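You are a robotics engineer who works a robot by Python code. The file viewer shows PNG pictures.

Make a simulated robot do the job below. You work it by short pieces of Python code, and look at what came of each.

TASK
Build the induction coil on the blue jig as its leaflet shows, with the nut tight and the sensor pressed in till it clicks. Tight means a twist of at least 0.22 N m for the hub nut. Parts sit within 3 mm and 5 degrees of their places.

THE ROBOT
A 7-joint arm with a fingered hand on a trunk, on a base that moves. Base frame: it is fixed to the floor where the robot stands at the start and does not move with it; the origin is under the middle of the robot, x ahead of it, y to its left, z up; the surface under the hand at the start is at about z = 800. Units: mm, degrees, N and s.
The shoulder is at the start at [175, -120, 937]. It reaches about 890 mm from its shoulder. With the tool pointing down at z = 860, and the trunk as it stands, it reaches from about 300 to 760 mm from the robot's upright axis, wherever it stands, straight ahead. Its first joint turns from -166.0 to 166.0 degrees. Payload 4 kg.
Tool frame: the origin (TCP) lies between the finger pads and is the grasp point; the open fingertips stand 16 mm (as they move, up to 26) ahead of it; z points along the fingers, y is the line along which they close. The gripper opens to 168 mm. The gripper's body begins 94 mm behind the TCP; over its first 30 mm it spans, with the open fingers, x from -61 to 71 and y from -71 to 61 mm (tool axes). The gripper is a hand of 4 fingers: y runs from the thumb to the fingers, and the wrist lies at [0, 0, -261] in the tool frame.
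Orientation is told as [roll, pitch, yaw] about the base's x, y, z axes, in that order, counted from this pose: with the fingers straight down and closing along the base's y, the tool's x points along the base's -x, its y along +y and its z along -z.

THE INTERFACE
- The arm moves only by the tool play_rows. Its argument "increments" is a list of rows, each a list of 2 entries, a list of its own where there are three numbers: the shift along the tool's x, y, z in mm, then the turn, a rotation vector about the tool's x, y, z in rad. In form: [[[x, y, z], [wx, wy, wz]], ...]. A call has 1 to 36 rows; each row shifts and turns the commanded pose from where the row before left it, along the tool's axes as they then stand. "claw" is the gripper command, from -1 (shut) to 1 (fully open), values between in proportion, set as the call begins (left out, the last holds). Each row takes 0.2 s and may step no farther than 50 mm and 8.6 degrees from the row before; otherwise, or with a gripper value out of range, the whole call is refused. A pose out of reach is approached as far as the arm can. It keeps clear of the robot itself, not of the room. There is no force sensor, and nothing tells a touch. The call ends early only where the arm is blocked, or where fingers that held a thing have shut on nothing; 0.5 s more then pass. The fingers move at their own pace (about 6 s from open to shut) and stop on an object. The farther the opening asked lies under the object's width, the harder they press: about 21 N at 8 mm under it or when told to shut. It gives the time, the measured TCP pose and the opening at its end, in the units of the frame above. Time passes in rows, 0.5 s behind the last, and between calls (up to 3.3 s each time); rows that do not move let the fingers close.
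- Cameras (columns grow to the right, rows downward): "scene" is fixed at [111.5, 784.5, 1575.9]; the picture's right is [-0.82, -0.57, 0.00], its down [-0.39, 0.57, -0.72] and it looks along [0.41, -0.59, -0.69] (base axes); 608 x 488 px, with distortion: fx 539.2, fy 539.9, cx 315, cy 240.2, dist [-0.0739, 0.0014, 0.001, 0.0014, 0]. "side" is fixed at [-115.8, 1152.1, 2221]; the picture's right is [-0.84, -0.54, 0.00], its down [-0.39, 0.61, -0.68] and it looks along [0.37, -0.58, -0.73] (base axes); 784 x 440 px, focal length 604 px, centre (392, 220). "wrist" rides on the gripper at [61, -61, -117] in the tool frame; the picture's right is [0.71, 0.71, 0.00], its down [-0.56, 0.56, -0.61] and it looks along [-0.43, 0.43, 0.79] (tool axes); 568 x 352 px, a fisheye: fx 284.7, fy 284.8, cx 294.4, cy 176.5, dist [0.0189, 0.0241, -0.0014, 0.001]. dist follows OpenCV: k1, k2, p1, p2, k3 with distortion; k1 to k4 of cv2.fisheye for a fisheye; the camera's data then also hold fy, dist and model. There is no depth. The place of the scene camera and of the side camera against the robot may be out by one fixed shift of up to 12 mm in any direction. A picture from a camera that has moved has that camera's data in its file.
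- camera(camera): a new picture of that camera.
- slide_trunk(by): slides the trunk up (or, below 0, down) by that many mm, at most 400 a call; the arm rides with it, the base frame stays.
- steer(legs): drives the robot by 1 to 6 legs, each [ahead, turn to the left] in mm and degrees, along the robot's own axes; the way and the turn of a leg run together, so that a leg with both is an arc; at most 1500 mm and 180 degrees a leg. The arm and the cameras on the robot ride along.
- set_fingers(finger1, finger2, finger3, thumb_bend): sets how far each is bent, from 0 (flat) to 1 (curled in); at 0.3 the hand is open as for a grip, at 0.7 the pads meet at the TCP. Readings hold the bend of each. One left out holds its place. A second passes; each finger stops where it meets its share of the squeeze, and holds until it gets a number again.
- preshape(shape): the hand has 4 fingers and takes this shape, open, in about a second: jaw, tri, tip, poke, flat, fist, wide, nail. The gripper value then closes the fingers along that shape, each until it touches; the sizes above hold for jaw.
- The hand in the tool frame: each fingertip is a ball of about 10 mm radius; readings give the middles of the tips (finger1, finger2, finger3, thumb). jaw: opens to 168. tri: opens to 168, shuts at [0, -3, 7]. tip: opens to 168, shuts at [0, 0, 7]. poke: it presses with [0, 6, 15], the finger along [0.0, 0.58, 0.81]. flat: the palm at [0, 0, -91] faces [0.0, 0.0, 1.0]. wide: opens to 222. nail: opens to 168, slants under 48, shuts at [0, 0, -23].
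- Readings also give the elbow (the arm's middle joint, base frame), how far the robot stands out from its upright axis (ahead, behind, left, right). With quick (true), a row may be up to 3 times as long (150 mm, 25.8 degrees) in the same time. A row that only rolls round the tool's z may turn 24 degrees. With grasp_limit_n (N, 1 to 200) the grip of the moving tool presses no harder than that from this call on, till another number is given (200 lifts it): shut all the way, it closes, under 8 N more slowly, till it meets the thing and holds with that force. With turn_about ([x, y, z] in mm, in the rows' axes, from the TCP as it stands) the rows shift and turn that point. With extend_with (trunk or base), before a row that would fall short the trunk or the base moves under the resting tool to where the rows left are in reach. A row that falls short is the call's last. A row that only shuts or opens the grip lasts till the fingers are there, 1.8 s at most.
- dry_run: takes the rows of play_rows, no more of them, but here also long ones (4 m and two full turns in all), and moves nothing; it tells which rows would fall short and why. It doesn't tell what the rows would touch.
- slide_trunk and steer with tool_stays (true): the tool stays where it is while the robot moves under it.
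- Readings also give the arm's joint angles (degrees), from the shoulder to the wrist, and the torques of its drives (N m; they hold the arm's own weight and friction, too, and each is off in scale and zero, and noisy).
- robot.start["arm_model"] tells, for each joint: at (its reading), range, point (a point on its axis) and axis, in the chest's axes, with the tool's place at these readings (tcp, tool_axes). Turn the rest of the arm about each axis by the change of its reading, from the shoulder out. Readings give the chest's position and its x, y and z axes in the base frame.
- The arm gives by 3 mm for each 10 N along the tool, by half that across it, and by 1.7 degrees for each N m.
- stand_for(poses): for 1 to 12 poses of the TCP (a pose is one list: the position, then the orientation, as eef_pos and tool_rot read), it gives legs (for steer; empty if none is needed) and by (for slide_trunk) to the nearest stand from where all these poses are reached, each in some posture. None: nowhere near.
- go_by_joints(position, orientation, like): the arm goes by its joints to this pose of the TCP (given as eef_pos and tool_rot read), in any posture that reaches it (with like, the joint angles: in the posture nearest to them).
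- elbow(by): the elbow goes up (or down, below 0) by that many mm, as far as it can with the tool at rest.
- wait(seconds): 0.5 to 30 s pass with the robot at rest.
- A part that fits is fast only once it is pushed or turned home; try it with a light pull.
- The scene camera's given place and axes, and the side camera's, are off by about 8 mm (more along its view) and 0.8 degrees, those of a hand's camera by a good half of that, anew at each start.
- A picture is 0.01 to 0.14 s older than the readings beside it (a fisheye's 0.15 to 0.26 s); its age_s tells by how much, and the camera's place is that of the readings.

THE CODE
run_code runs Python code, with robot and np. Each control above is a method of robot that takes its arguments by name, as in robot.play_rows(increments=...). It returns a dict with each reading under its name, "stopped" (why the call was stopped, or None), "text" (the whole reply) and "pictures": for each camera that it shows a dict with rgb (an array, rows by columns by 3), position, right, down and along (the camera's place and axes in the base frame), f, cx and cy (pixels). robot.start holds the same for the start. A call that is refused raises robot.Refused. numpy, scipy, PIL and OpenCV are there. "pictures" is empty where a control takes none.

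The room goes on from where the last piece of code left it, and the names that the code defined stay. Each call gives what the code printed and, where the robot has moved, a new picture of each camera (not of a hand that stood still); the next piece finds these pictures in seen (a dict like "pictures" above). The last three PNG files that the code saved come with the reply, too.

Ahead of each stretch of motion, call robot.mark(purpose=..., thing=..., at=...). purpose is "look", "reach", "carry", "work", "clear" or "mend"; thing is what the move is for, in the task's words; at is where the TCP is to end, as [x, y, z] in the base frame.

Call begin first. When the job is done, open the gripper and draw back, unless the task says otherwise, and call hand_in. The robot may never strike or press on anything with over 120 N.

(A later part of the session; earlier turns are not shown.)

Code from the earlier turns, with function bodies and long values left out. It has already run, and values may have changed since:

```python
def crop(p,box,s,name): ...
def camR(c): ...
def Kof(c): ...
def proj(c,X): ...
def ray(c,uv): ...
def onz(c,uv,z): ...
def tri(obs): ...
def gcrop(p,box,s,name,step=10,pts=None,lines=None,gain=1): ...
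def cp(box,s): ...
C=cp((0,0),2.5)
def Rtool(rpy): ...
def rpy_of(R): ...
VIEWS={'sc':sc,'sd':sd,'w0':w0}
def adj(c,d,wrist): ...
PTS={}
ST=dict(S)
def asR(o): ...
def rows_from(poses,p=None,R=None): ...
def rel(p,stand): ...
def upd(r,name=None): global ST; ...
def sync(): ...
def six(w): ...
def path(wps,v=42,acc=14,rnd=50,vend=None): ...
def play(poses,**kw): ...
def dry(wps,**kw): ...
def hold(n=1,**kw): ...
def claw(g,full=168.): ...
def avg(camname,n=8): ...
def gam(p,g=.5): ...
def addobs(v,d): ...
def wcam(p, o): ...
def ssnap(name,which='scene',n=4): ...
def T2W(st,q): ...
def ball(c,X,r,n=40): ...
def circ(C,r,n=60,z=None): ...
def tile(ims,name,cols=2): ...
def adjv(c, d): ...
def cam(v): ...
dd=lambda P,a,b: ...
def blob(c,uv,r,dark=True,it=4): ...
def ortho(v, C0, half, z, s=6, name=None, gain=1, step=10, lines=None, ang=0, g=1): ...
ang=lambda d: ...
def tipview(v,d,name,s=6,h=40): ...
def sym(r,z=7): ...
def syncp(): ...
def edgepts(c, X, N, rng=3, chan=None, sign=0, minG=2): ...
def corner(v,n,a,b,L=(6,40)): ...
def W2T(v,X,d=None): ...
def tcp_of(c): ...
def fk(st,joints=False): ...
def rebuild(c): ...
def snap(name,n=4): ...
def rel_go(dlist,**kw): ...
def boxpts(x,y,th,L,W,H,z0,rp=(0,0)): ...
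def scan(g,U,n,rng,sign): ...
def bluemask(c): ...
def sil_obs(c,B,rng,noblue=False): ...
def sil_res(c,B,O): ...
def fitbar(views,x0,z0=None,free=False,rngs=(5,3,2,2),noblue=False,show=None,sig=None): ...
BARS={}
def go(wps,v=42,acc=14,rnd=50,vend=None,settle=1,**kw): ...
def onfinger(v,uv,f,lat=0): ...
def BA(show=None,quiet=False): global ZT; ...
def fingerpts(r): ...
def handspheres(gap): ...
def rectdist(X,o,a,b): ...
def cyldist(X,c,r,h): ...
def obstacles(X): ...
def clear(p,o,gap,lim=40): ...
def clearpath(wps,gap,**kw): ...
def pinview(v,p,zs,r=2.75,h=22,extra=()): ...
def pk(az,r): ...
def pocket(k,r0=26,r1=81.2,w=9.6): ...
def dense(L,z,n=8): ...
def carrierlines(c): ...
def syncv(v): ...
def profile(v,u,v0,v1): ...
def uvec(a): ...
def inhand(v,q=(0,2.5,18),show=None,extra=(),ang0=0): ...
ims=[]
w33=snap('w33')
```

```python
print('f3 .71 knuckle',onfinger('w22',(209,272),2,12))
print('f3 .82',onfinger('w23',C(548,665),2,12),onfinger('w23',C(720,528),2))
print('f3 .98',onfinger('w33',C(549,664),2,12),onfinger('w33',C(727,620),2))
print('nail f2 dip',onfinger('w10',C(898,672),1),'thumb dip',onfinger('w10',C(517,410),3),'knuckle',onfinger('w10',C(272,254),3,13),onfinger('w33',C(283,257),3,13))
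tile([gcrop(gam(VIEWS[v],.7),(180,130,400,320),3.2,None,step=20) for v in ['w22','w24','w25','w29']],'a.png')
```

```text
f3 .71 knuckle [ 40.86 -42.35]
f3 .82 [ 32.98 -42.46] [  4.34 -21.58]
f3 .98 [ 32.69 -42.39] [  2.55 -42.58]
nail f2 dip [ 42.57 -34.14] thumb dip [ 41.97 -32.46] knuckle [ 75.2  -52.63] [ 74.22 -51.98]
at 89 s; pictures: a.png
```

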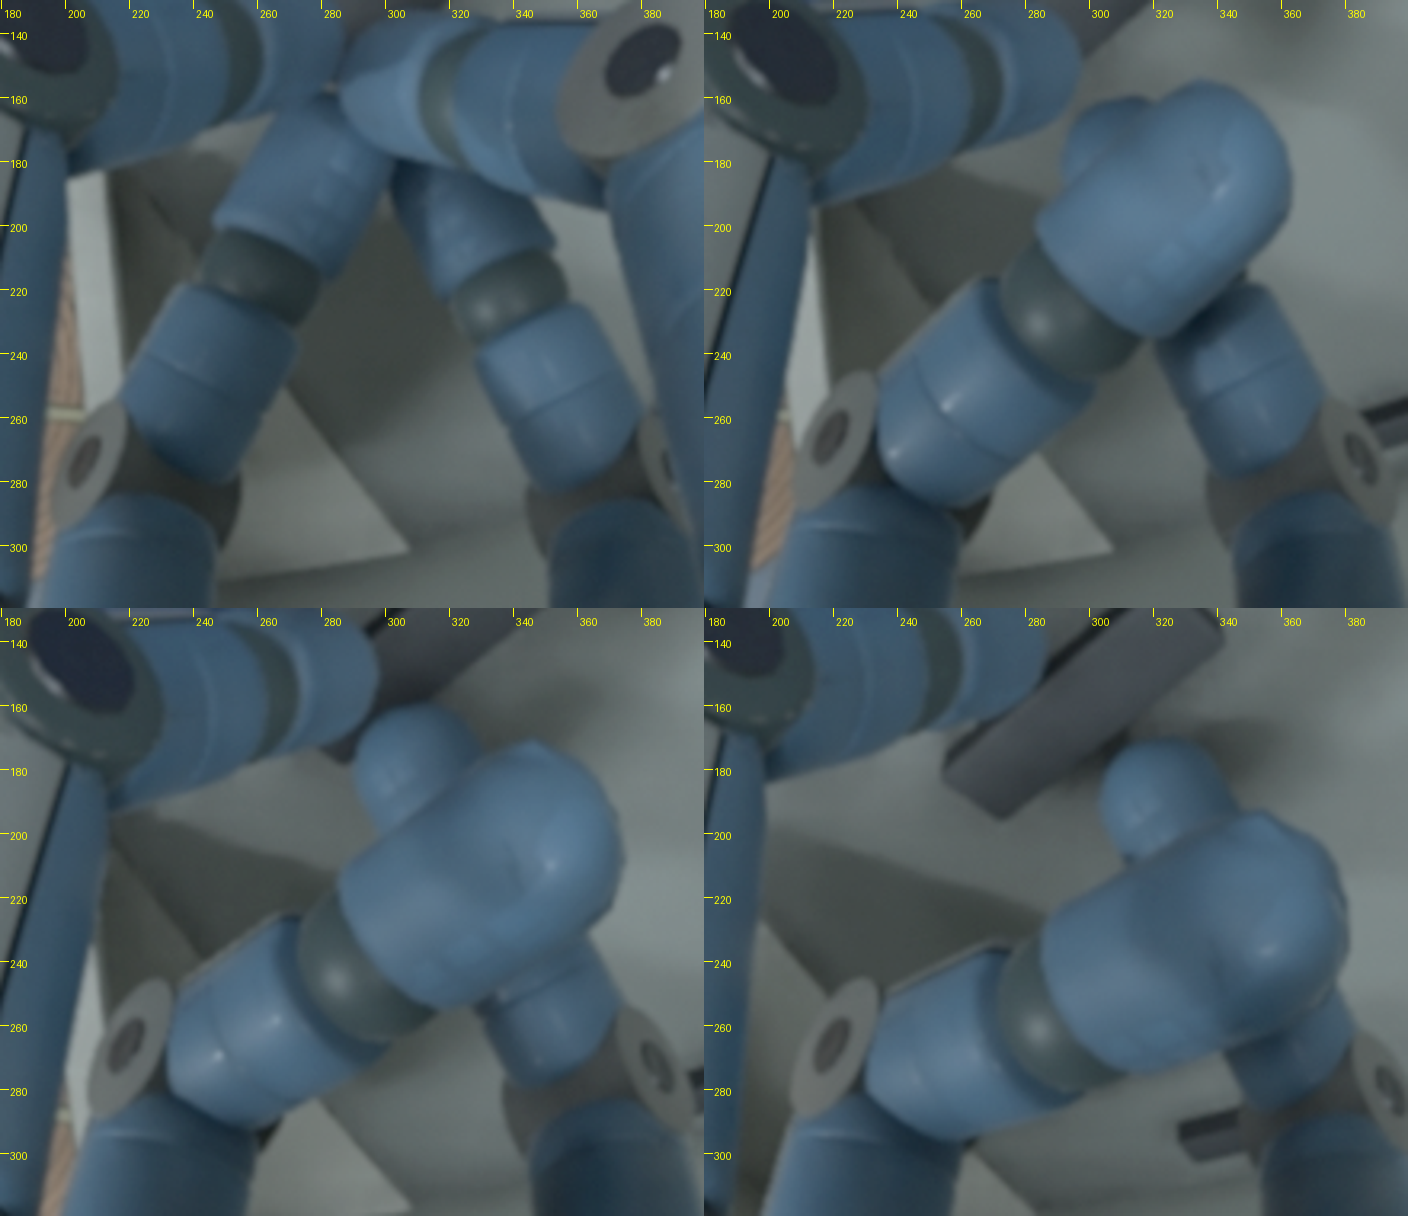

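```python
hold(1,claw=claw(64))
w35=snap('w35')
gcrop(gam(w35,.7),(0,0,568,352),2.5,'c.png',step=20)
```

```text
t 89.5 stopped None pos [704.6, 346.4, 848.9] rot [0.0, -0.2, -67.5] gap 63.5 | cmd [705.78 346.49 850.  ] [  0.     0.   -67.31]
  tips [[124.2, -0.3, -12.9], [-0.2, 41.8, -2.9], [-124.3, 0.0, -13.2], [0.0, -41.7, -3.8]] bend [0.05, 0.56, 0.04, 0.45]
  q [-22.9, -25.9, 30.7, 89.6, 0.5, 59.8, 22.0] tau [1.33, 0.22, -20.6, -6.31, -0.04, -0.05, -0.01] chest [183.4, -5.5, 1017.2] [184.5, -6.2, -3.7]
w35 pose [704.36 347.59 849.89] [  0.    -0.24 -67.47] minus cmd [-1.41  1.09 -0.11]
at 90 s; pictures: scene, wrist, side, c.png
```

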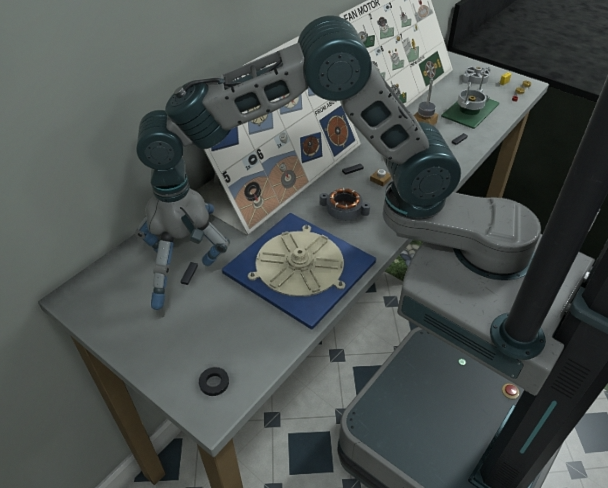

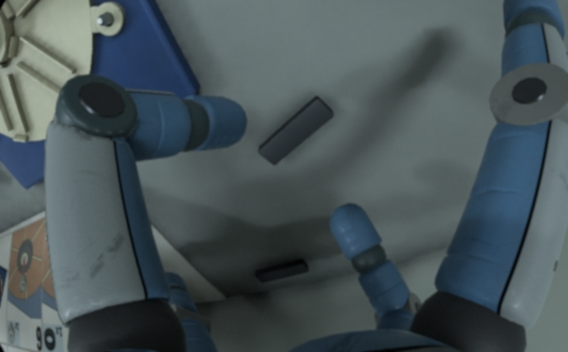

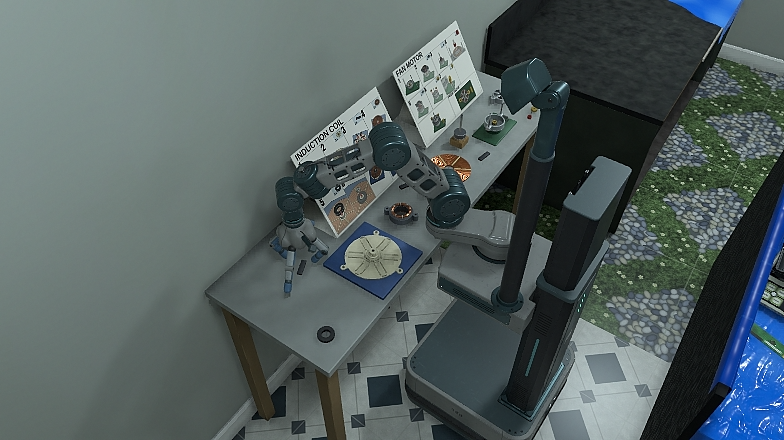

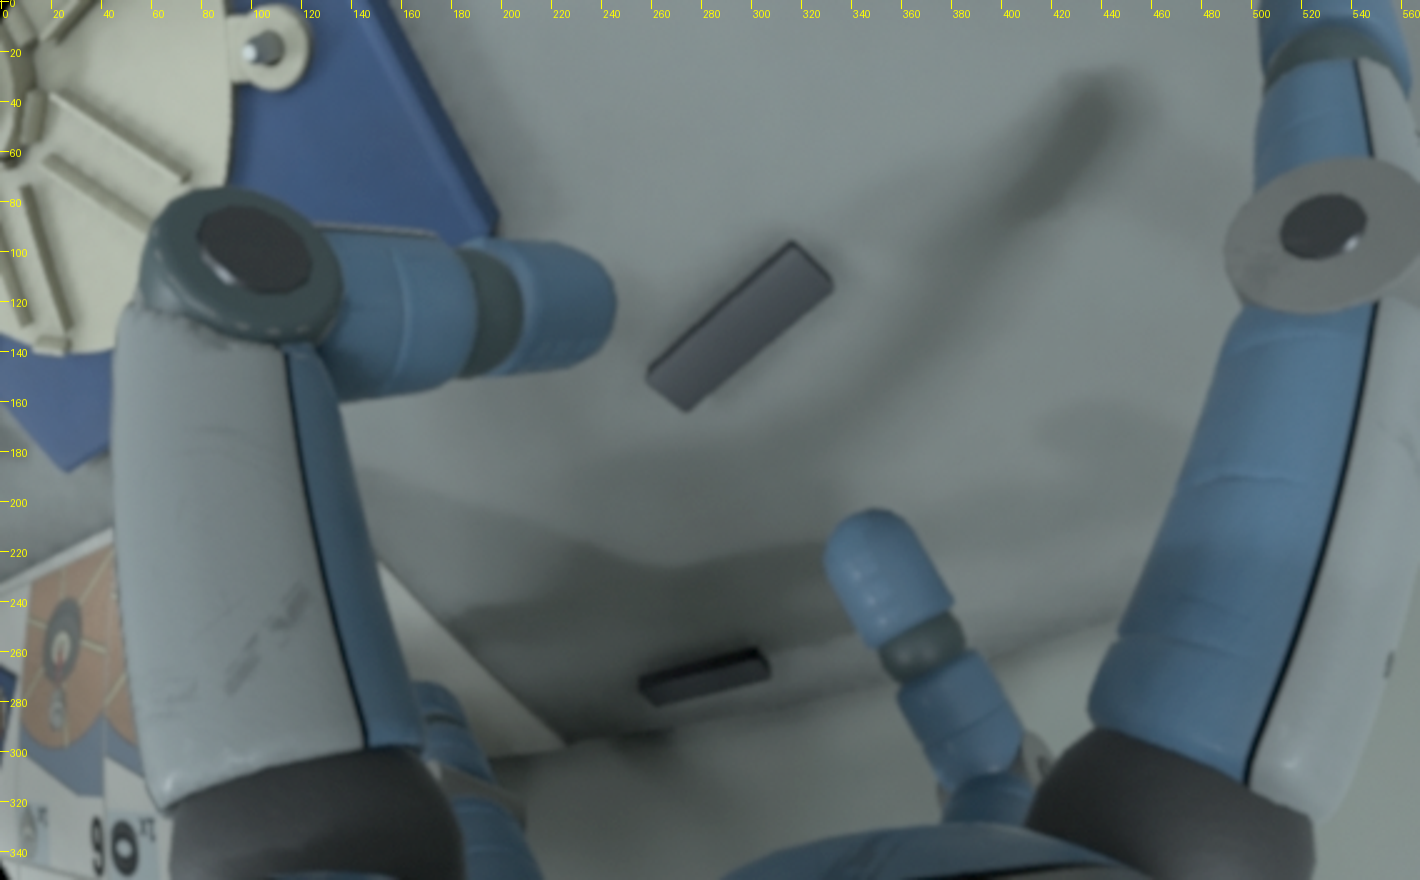

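```python
BARS[2]=fitbar(['w35'],BARS[2],noblue=True)
upd(robot.set_fingers(finger3=1.0,finger1=0.0))
upd(robot.wait(seconds=5.0))
OFF=np.array([-1.0,0.0,-0.2])
t=BARS[2][:2]-np.array([-1.3,0.5])
go([[t[0],t[1],835,BARS[2][2]-180+.2]],v=6,acc=4,settle=0,grasp_limit_n=8)
upd(robot.set_fingers(finger2=1.0,thumb_bend=1.0))
hold(1,grasp_limit_n=1)
upd(robot.wait(seconds=1.0))
```

```text
['w35'] [706.21 346.87 111.83  51.94  15.01   6.   800.77   0.    -0.  ] n [138] med 0.09943203995476303
t 90.8 stopped None pos [704.6, 346.4, 848.9] rot [0.0, -0.2, -67.5] gap 118.0 | cmd [705.78 346.49 850.  ] [  0.     0.   -67.31]
  tips [[125.4, 0.2, -15.3], [-0.2, 41.8, -2.9], [-89.3, -0.8, 9.3], [0.0, -41.7, -3.8]] bend [0.01, 0.56, 0.31, 0.45]
  q [-22.9, -25.9, 30.7, 89.6, 0.5, 59.8, 22.0] tau [1.11, 0.24, -20.36, -6.41, -0.04, -0.03, 0.02] chest [183.4, -5.5, 1017.2] [184.5, -6.2, -3.7]
t 95.8 stopped None pos [704.6, 346.4, 848.9] rot [0.0, -0.2, -67.5] gap 118.0 | cmd [705.78 346.49 850.  ] [  0.     0.   -67.31]
  tips [[125.4, 0.2, -15.3], [-0.2, 41.8, -2.9], [23.2, 0.6, -29.7], [0.0, -41.7, -3.8]] bend [0.01, 0.56, 0.91, 0.45]
  q [-22.9, -25.9, 30.7, 89.6, 0.5, 59.8, 22.0] tau [1.33, 0.28, -20.63, -6.32, -0.09, -0.04, 0.04] chest [183.4, -5.5, 1017.2] [184.5, -6.2, -3.7]
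t 97.1 stopped None pos [706.7, 347.0, 834.8] rot [0.0, -0.3, -68.0] gap 118.0 | cmd [707.51 346.37 835.  ] [  0.     0.   -67.97]
  tips [[125.4, 0.2, -15.3], [-0.2, 41.8, -2.9], [23.8, 1.0, -38.6], [0.0, -41.7, -3.8]] bend [0.01, 0.56, 0.94, 0.45]
  q [-22.8, -25.8, 32.3, 90.2, 0.5, 57.6, 22.4] tau [1.5, 0.13, -21.2, -6.05, -0.08, -0.06, 0.01] chest [183.4, -5.4, 1017.3] [184.5, -6.2, -3.7]
t 98.4 stopped None pos [706.7, 346.8, 834.9] rot [0.0, -0.3, -68.0] gap 116.0 | cmd [707.51 346.37 835.  ] [  0.     0.   -67.97]
  tips [[125.4, 0.2, -15.3], [0.1, 28.7, -6.5], [23.2, 0.0, -46.5], [0.7, -31.5, 2.0]] bend [0.01, 0.64, 0.97, 0.56]
  q [-22.8, -25.8, 32.2, 90.2, 0.5, 57.6, 22.4] tau [1.31, 0.3, -20.89, -6.06, -0.1, -0.06, 0.03] chest [183.4, -5.5, 1017.2] [184.5, -6.2, -3.7]
t 99.1 stopped None pos [706.7, 346.8, 834.9] rot [0.0, -0.3, -68.0] gap 114.9 | cmd [707.51 346.37 835.  ] [  0.     0.   -67.97]
  tips [[125.4, 0.2, -15.3], [0.8, 23.8, -9.4], [23.1, -0.1, -46.9], [0.1, -27.0, 2.7]] bend [0.01, 0.67, 0.98, 0.58]
  q [-22.8, -25.8, 32.2, 90.2, 0.4, 57.6, 22.4] tau [1.09, 0.25, -20.73, -6.42, -0.08, -0.04, -0.03] chest [183.4, -5.5, 1017.2] [184.5, -6.2, -3.7]
t 100.1 stopped None pos [706.7, 346.8, 834.9] rot [0.0, -0.3, -68.0] gap 113.9 | cmd [707.51 346.37 835.  ] [  0.     0.   -67.97]
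  tips [[125.4, 0.2, -15.3], [0.0, 19.8, -10.8], [25.0, 0.1, -49.1], [0.2, -23.8, 0.7]] bend [0.01, 0.7, 0.99, 0.6]
  q [-22.8, -25.8, 32.2, 90.2, 0.4, 57.6, 22.4] tau [1.1, 0.41, -20.75, -6.11, -0.07, -0.07, -0.02] chest [183.4, -5.5, 1017.2] [184.5, -6.2, -3.7]
at 100 s; pictures: scene, wrist, side
```

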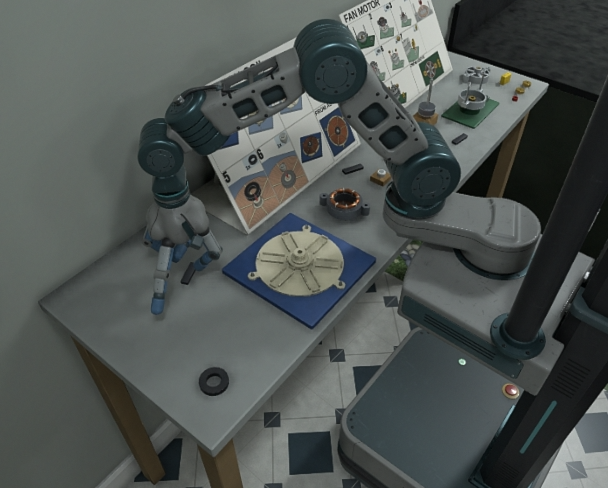

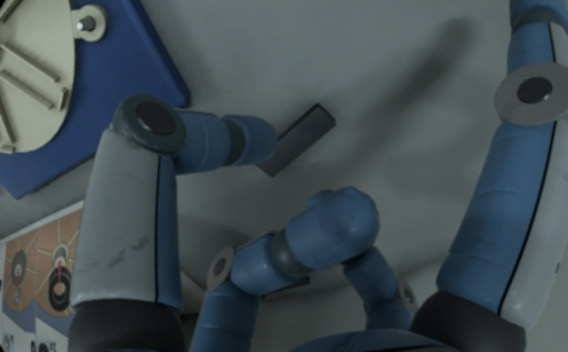

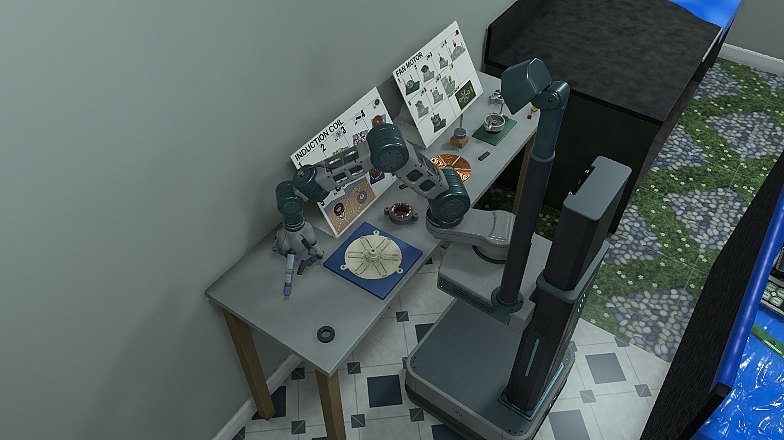

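```python
TILT=7.5; NP=np.array([0,0,-23.2])
def at(X,yaw,q=NP,pitch=TILT,roll=0):
    o=[roll,pitch,yaw]; return [*(np.array(X,float)-Rtool(o)@np.array(q,float)),*o]
hold(1,claw=claw(23),grasp_limit_n=200)
upd(robot.set_fingers(finger3=1.0,finger1=0.0))
upd(robot.wait(seconds=4.5))
yaw=BARS[2][2]-180+.2
go([at([t[0],t[1],830],yaw),at([t[0],t[1],820],yaw)],v=7,acc=3,vend=3,rnd=8)
w36=snap('w36'); s36=ssnap('sc36')
ims=[]; x=fitbar(['w36'],BARS[2],noblue=True,show=ims)
print(T2W(w36['st'],w36['st']['fingertips']),T2W(w36['st'],NP))
gcrop(gam(w36,.7),(150,70,420,270),5,'c.png',step=20)
gcrop(gam(s36,.7),(130,215,250,335),9,'b.png')
```

```text
t 101.4 stopped None pos [706.7, 346.8, 834.9] rot [0.0, -0.3, -68.0] gap 23.9 | cmd [707.51 346.37 835.  ] [  0.     0.   -67.97]
  tips [[122.0, 0.6, -11.6], [-0.2, 18.9, -25.1], [-122.5, -0.4, -11.9], [0.5, -21.5, -23.4]] bend [0.05, 0.73, 0.07, 0.48]
  q [-22.8, -25.8, 32.2, 90.2, 0.5, 57.6, 22.4] tau [1.53, 0.28, -20.69, -6.21, -0.11, 0.03, 0.03] chest [183.4, -5.5, 1017.2] [184.5, -6.2, -3.7]
t 102.7 stopped None pos [706.7, 346.8, 834.9] rot [0.0, -0.3, -68.0] gap 116.1 | cmd [707.51 346.37 835.  ] [  0.     0.   -67.97]
  tips [[128.9, 0.4, -17.9], [0.0, 20.8, -24.8], [-85.0, 0.3, 10.3], [-0.4, -21.1, -23.3]] bend [0.0, 0.72, 0.34, 0.49]
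  q [-22.8, -25.8, 32.2, 90.2, 0.4, 57.6, 22.4] tau [1.12, 0.22, -20.67, -6.11, -0.05, -0.01, 0.01] chest [183.4, -5.5, 1017.2] [184.5, -6.2, -3.7]
t 107.2 stopped None pos [706.7, 346.8, 834.9] rot [0.0, -0.3, -68.0] gap 116.1 | cmd [707.51 346.37 835.  ] [  0.     0.   -67.97]
  tips [[128.9, 0.4, -17.9], [0.0, 20.8, -24.8], [23.9, 0.6, -38.8], [-0.4, -21.1, -23.3]] bend [0.0, 0.72, 0.94, 0.49]
  q [-22.8, -25.8, 32.2, 90.2, 0.4, 57.6, 22.4] tau [1.17, 0.52, -20.9, -6.31, -0.08, -0.08, 0.02] chest [183.4, -5.5, 1017.2] [184.5, -6.2, -3.7]
t 109.5 stopped None pos [705.6, 347.9, 796.3] rot [0.0, 7.2, -68.1] gap 116.1 | cmd [706.37 349.18 797.  ] [ -0.     7.5  -67.97]
  tips [[128.9, 0.4, -17.9], [0.0, 20.8, -24.8], [22.8, 0.3, -52.8], [-0.4, -21.1, -23.3]] bend [0.0, 0.72, 1.0, 0.49]
  q [-19.6, -24.3, 35.1, 94.6, -10.2, 47.6, 25.8] tau [1.5, 0.12, -21.3, -5.64, -0.28, -0.23, 0.03] chest [183.4, -5.5, 1017.3] [184.5, -6.2, -3.7]
w36 pose [705.32 348.5  796.93] [  0.02   7.21 -68.07] minus cmd [-1.05 -0.68 -0.07]
['w36'] [705.54 346.54 111.76  51.28  14.96   5.98 800.76   0.    -0.  ] n [141] med 0.19568771450831657
[[658.76 465.19 830.86]
 [725.77 353.38 821.54]
 [699.6  363.44 852.17]
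 [686.98 337.54 819.99]] [[706.4  345.8  819.94]]
at 110 s; pictures: scene, wrist, side, c.png, b.png
```

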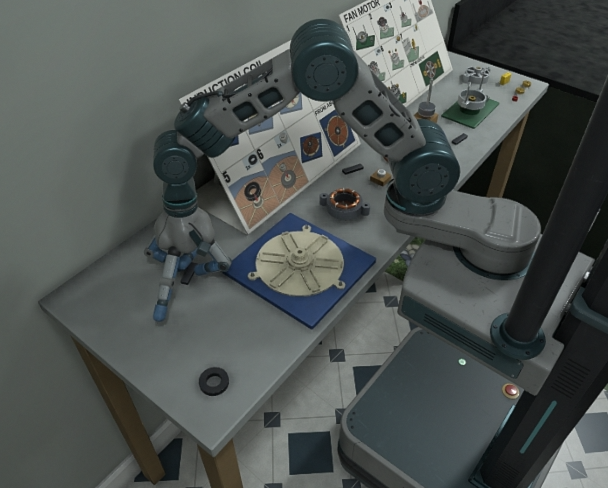

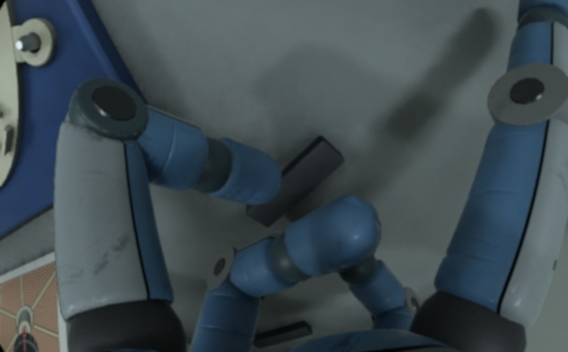

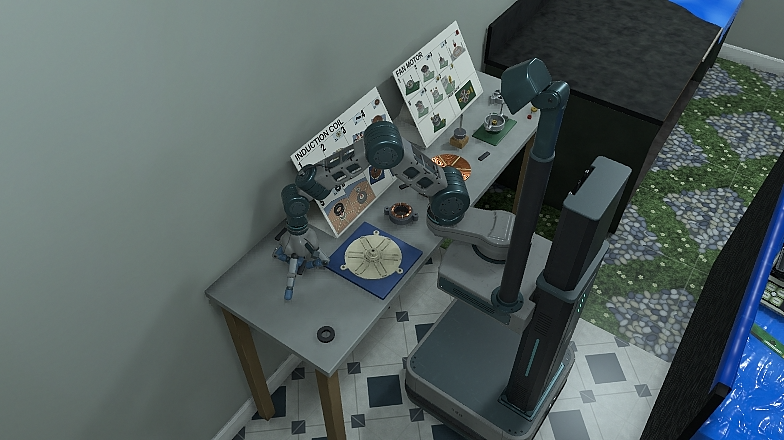

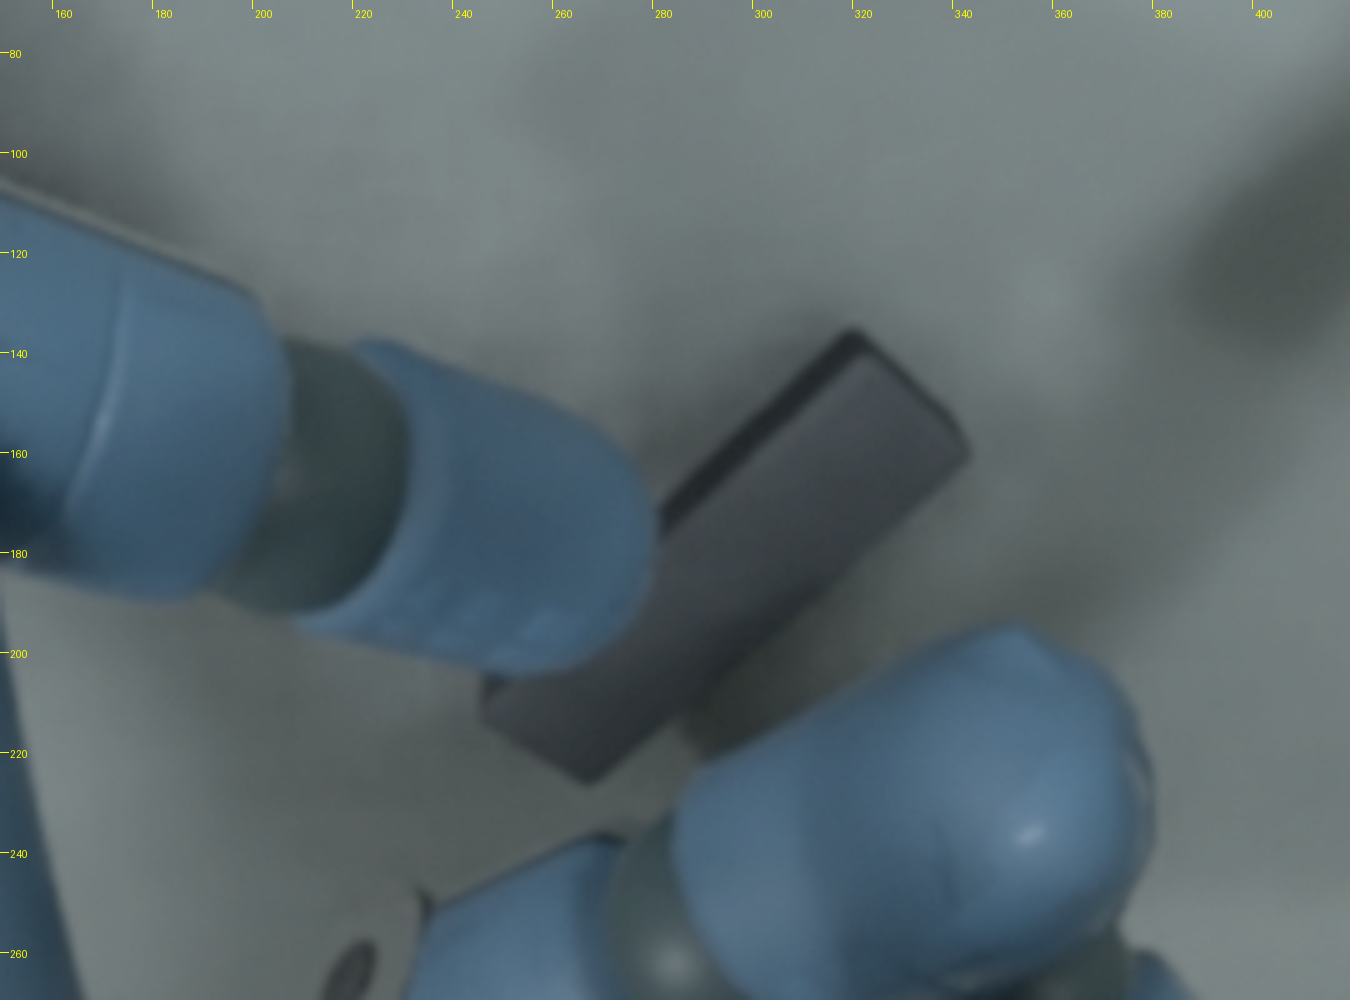

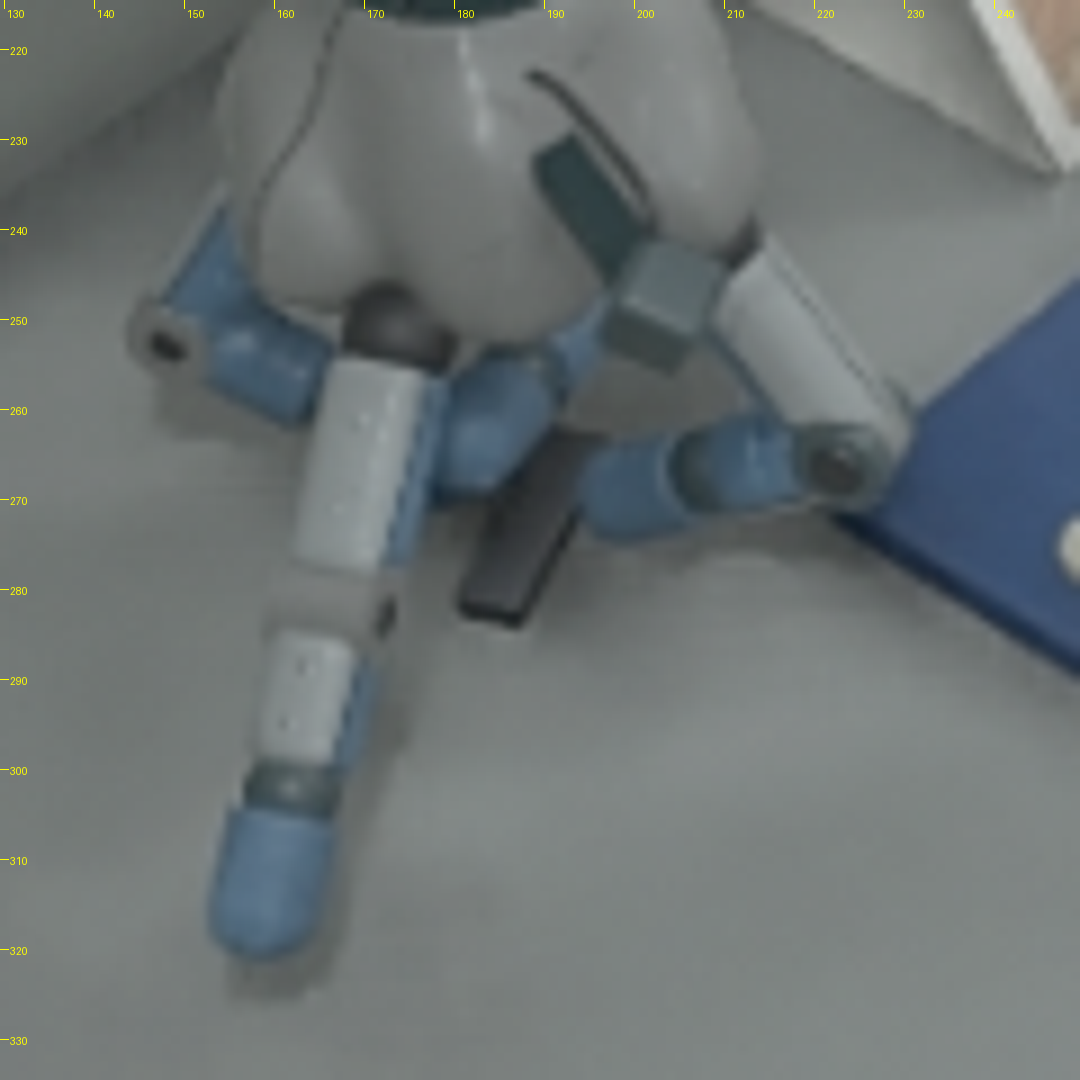

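```python
rel_go([[-.6,.7,-8.1,0]],v=4,acc=3,vend=2,grasp_limit_n=8)
upd(robot.set_fingers(finger2=1.0,thumb_bend=1.0))
upd(robot.wait(seconds=0.5))
w37=snap('w37')
ims=[]; x,q=inhand('w37',q=(-1.4,0,-12.5),show=ims)
gcrop(gam(w37,.7),(150,70,420,270),5,'c.png',step=20)
```

```text
t 110.9 stopped None pos [703.8, 349.5, 789.1] rot [0.0, 7.2, -68.1] gap 117.4 | cmd [705.77 349.88 788.9 ] [ -0.     7.5  -67.97]
  tips [[130.7, 0.1, -20.4], [0.0, 20.8, -24.8], [22.8, 0.3, -52.8], [-0.4, -21.1, -23.3]] bend [0.0, 0.72, 1.0, 0.49]
  q [-19.8, -24.4, 36.1, 94.7, -9.9, 46.4, 25.7] tau [1.04, 0.54, -20.63, -6.17, -0.34, -0.04, 0.02] chest [183.4, -5.5, 1017.2] [184.5, -6.2, -3.7]
t 112.1 stopped None pos [702.9, 349.5, 793.1] rot [0.1, 7.2, -68.1] gap 116.3 | cmd [705.77 349.88 788.9 ] [ -0.     7.5  -67.97]
  tips [[130.7, 0.1, -20.4], [-0.2, 16.6, -19.9], [22.8, 0.3, -52.8], [0.6, -12.1, -19.3]] bend [0.0, 0.73, 1.0, 0.57]
  q [-19.8, -24.4, 35.9, 94.7, -10.0, 46.7, 25.7] tau [1.46, 0.27, -18.01, -4.88, 0.06, -0.85, 0.01] chest [182.8, -5.8, 1017.3] [184.5, -6.2, -3.7]
t 112.6 stopped None pos [703.4, 349.3, 792.7] rot [0.1, 7.2, -68.1] gap 116.5 | cmd [705.77 349.88 788.9 ] [ -0.     7.5  -67.97]
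  tips [[130.7, 0.1, -20.4], [0.6, 16.7, -18.9], [22.8, 0.3, -52.8], [0.5, -10.1, -17.9]] bend [0.0, 0.73, 1.0, 0.58]
  q [-19.8, -24.4, 35.7, 94.8, -10.0, 46.7, 25.7] tau [1.5, 0.72, -16.74, -5.37, 0.15, -1.06, 0.04] chest [182.7, -5.9, 1017.3] [184.5, -6.2, -3.7]
w37 pose [703.05 349.16 793.03] [  0.14   7.19 -67.96] minus cmd [-2.72 -0.72  4.13]
['w37'] [706.94 346.14 -67.58  52.    15.06   6.   801.97  -0.25   1.21] n [83] med 0.11768997634545608
 in hand [-3.11  2.5  -9.4 ] dyaw 0.37997640565303925
at 113 s; pictures: scene, wrist, side, c.png
```

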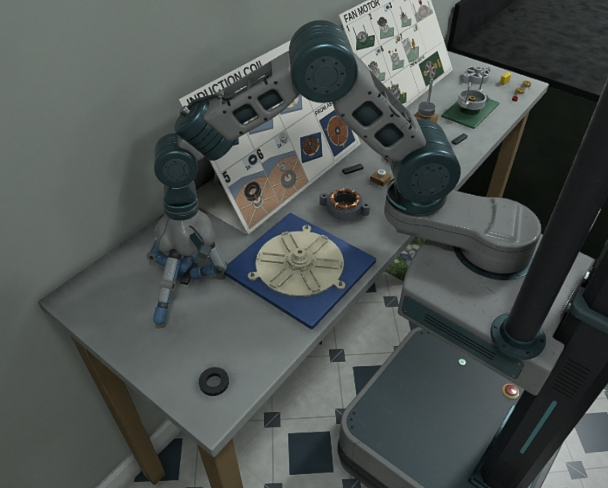

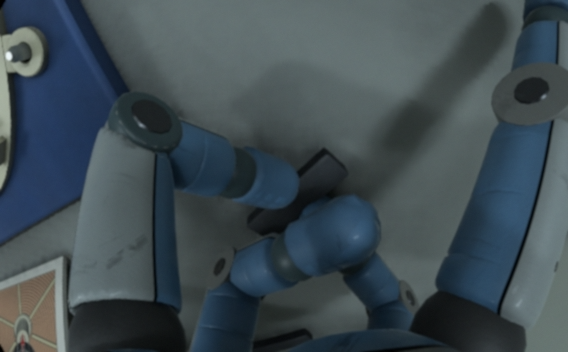

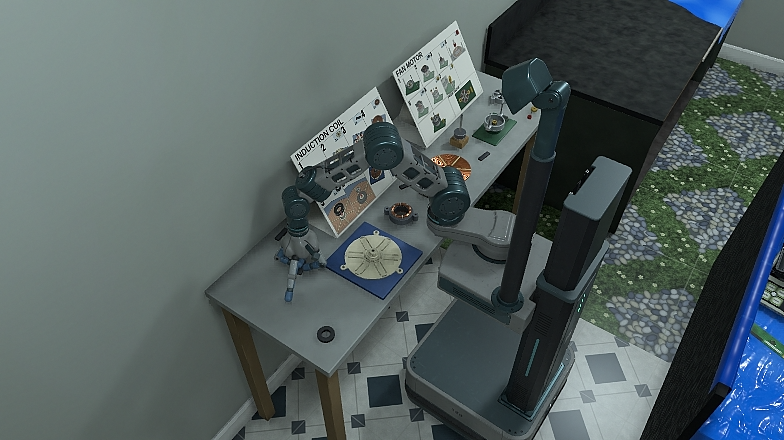

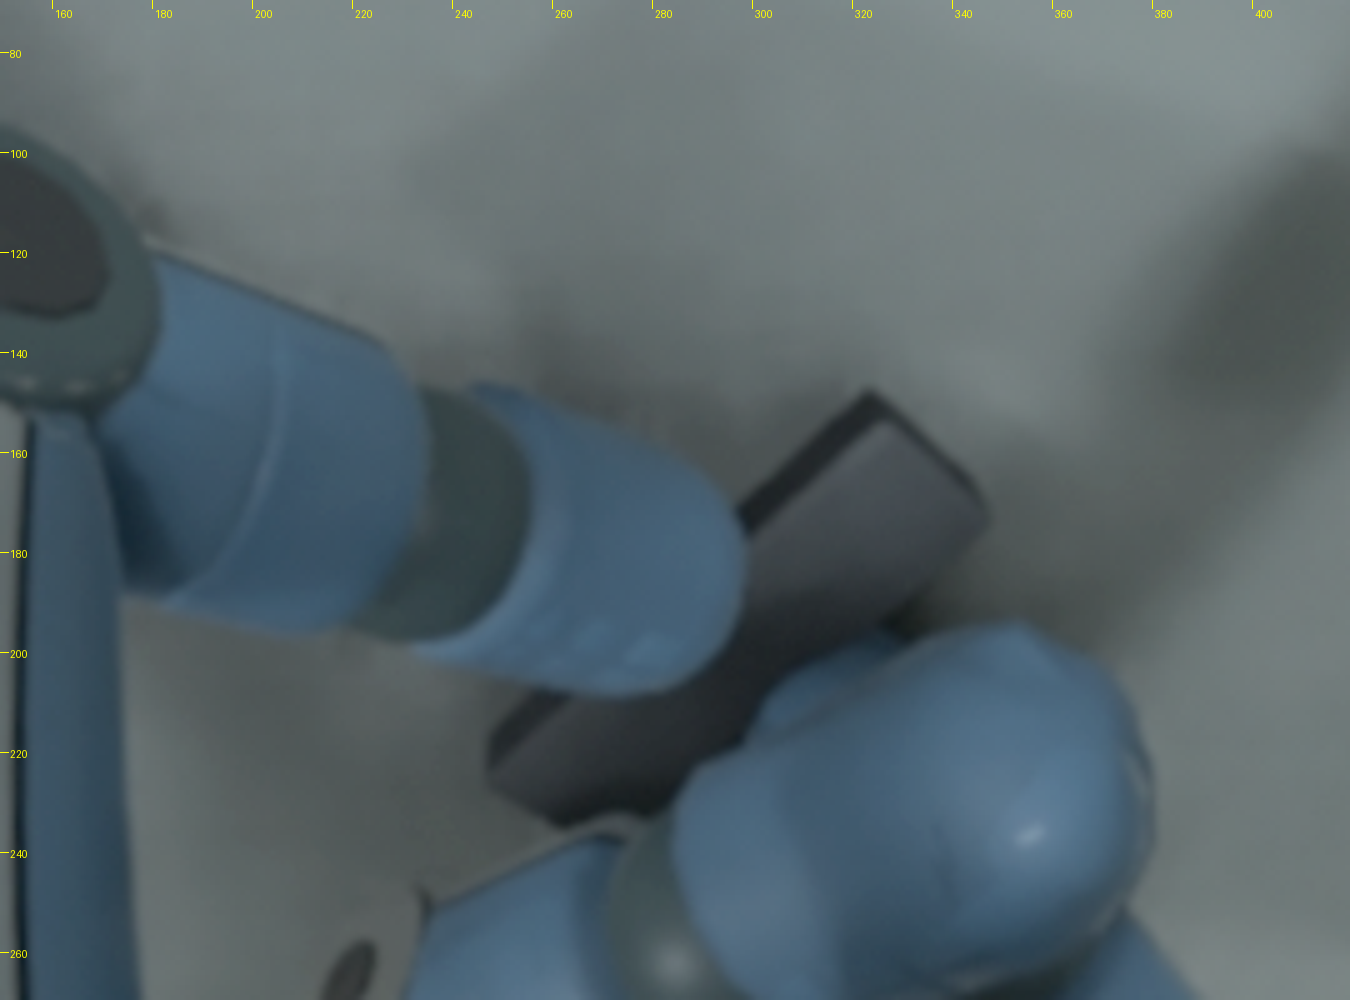

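```python
robot.mark(purpose='carry',thing='ferrite bar',at=[547,259,812])
rel_go([[0,0,14,0]],v=7,acc=5,vend=6,settle=2)
w38=snap('w38')
ims=[]; x,q=inhand('w38',q=(-3,2.5,-8),show=ims)
gcrop(gam(w38,.7),(150,70,420,270),5,'c.png',step=20); tile(ims,'a.png')
```

```text
t 113.6 stopped None pos [703.7, 348.5, 803.0] rot [0.0, 7.2, -68.1] gap 116.5 | cmd [705.77 349.88 802.9 ] [ -0.     7.5  -67.97]
  tips [[130.7, 0.1, -20.4], [-0.6, 16.2, -18.8], [22.8, 0.3, -52.8], [0.5, -10.1, -17.9]] bend [0.0, 0.74, 1.0, 0.59]
  q [-19.7, -24.2, 34.4, 94.6, -10.3, 48.3, 26.0] tau [1.07, 0.47, -20.75, -6.32, -0.37, -0.08, 0.03] chest [183.5, -5.5, 1017.2] [184.6, -6.2, -3.7]
w38 pose [704.09 348.78 803.33] [  0.06   7.16 -68.07] minus cmd [-1.68 -1.1   0.43]
['w38'] [708.01 346.11 -66.3   52.    15.04   6.   809.34 -14.35   2.91] n [105] med 0.11532353777570672
 in hand [-3.16  2.65 -6.45] dyaw 1.761442649408096
at 114 s; pictures: scene, wrist, side, c.png, a.png
```

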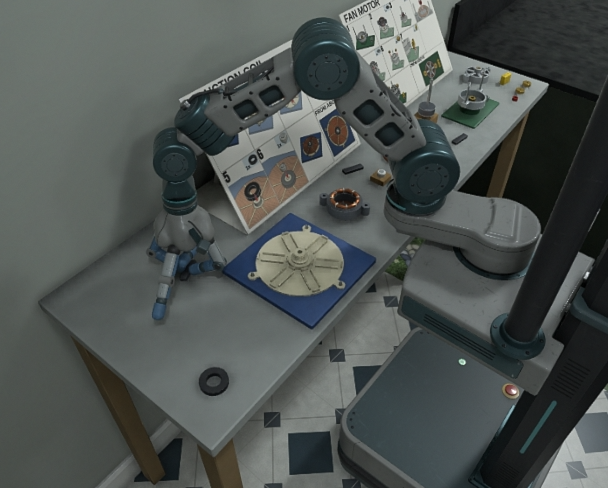

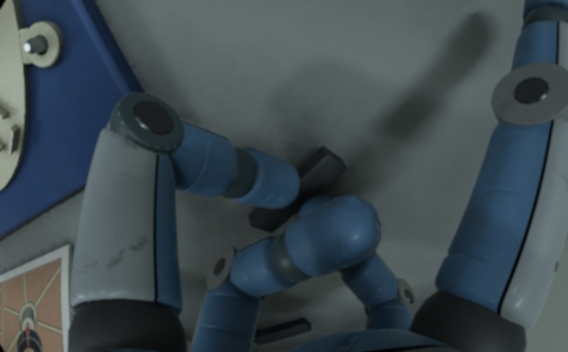

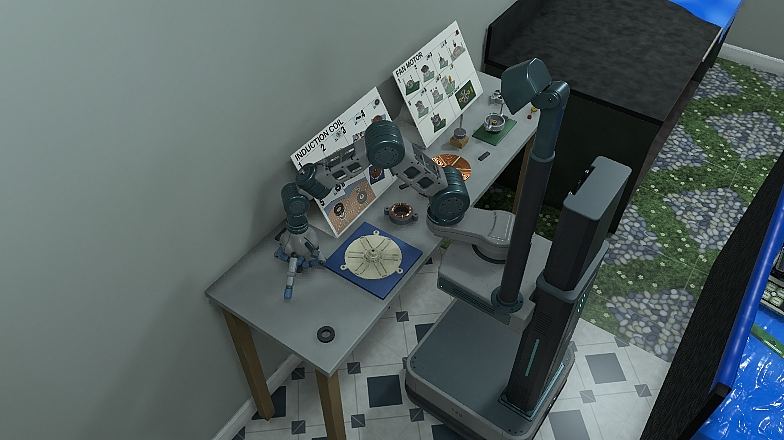

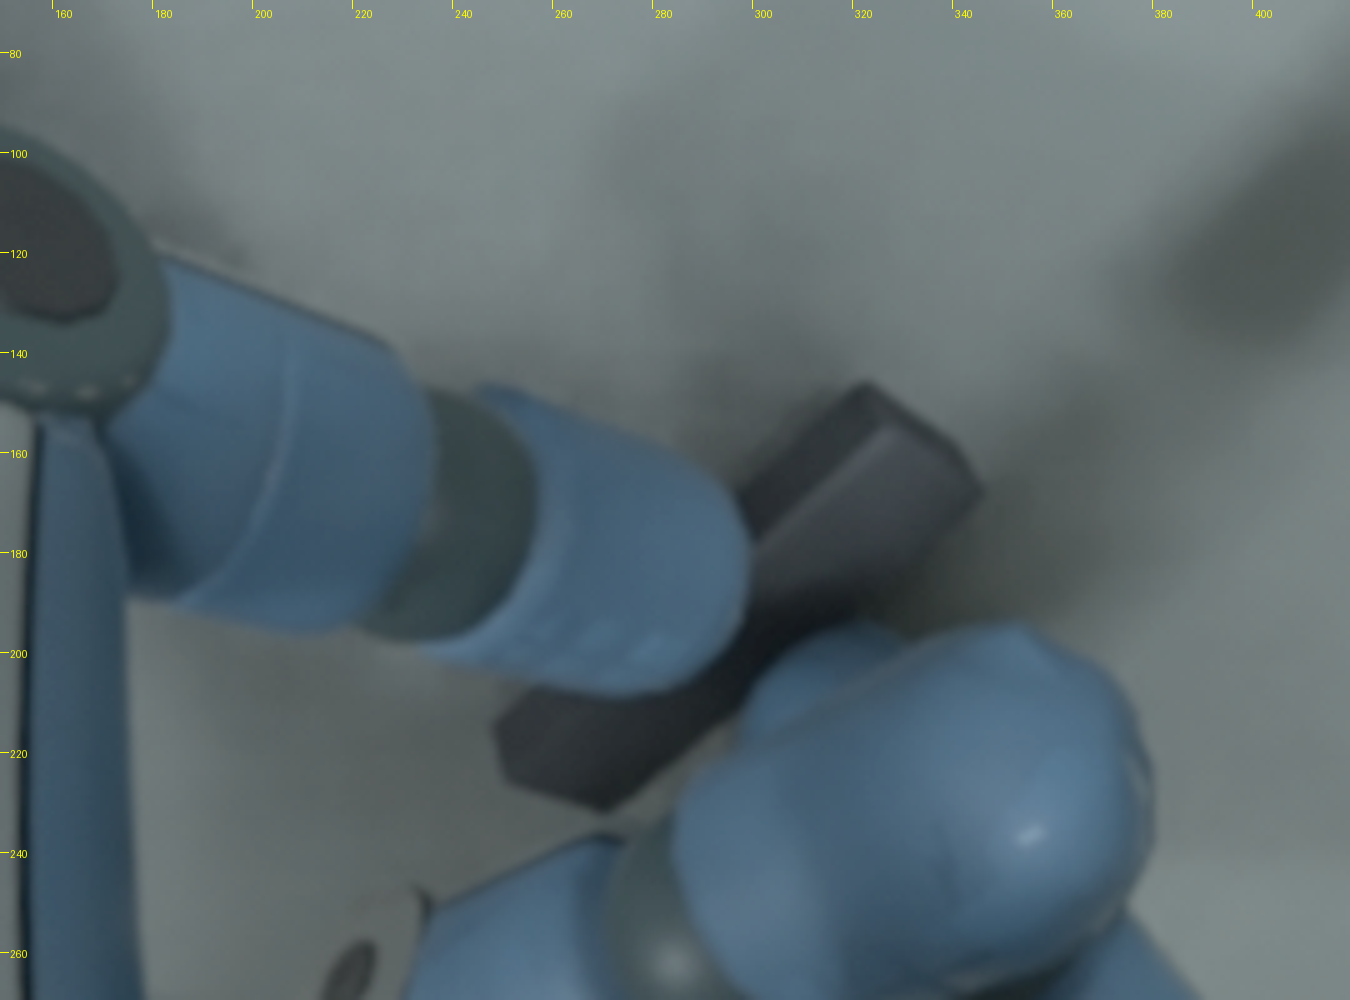

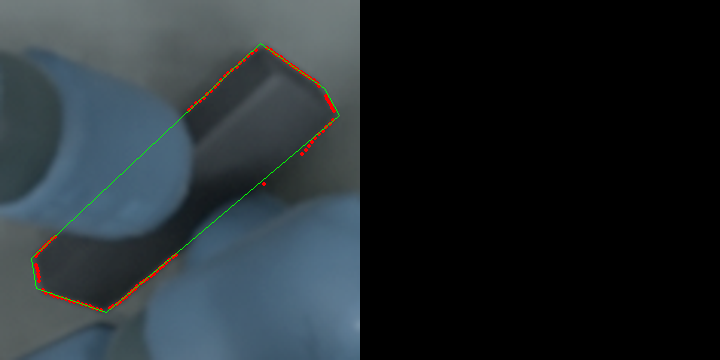

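```python
qc=W2T('w38',np.r_[x[:2],x[6]+3]); print(qc)
OFF=np.array([-1.2,-.6,0.1])
P_=pk(327.6,53.6)-OFF[:2]
yaw=-32.4
W_=[at([703,340,838],-64,qc),at([*P_,838],yaw,qc),at([*P_,832],yaw,qc)]
dry(W_)
go(W_,v=14,acc=3,vend=2.5,rnd=[20,5],settle=2)
w39=snap('w39'); s39=ssnap('sc39')
ims=[]; x,q=inhand('w39',q=q,show=ims)
c=cam('w39'); gcrop(gam(w39,.8),(0,0,568,352),2.5,'c.png',step=20,lines=carrierlines(c),pts=proj(c,[PTS[k] for k in ['p1','p2','p3','J3','J4']])); tile(ims,'a.png')
```

```text
[-2.78  2.66 -9.43]
10 every row is in reach
fingertips at the last pose, as now bent (base frame): [[478.0, 245.0, 859.0], [596.0, 189.0, 842.0], [572.0, 186.0, 877.0], [581.0, 167.0, 841.0]]
t 118.5 stopped None pos [582.8, 175.5, 822.7] rot [0.0, 7.4, -32.7] gap 116.5 | cmd [586.29 177.68 823.02] [  0.    7.5 -32.4]
  tips [[130.7, 0.1, -20.4], [-0.6, 16.2, -18.8], [22.8, 0.3, -52.8], [0.5, -10.1, -17.9]] bend [0.0, 0.74, 1.0, 0.59]
  q [-1.2, -41.0, 4.6, 134.9, -9.3, 42.6, -12.7] tau [1.17, 0.27, -11.59, -5.04, -0.3, 0.05, 0.02] chest [183.4, -5.6, 1017.2] [184.5, -6.2, -3.7]
w39 pose [583.26 176.63 823.08] [ -0.05   7.3  -32.74] minus cmd [-3.03 -1.05  0.06]
['w39'] [592.08 179.96 -29.57  52.    15.05   6.   820.43  -3.62   4.64] n [84] med 0.10260611438183198
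 in hand [-5.91  7.57  1.9 ] dyaw 3.162907997958186
at 119 s; pictures: scene, wrist, side, c.png, a.png
```

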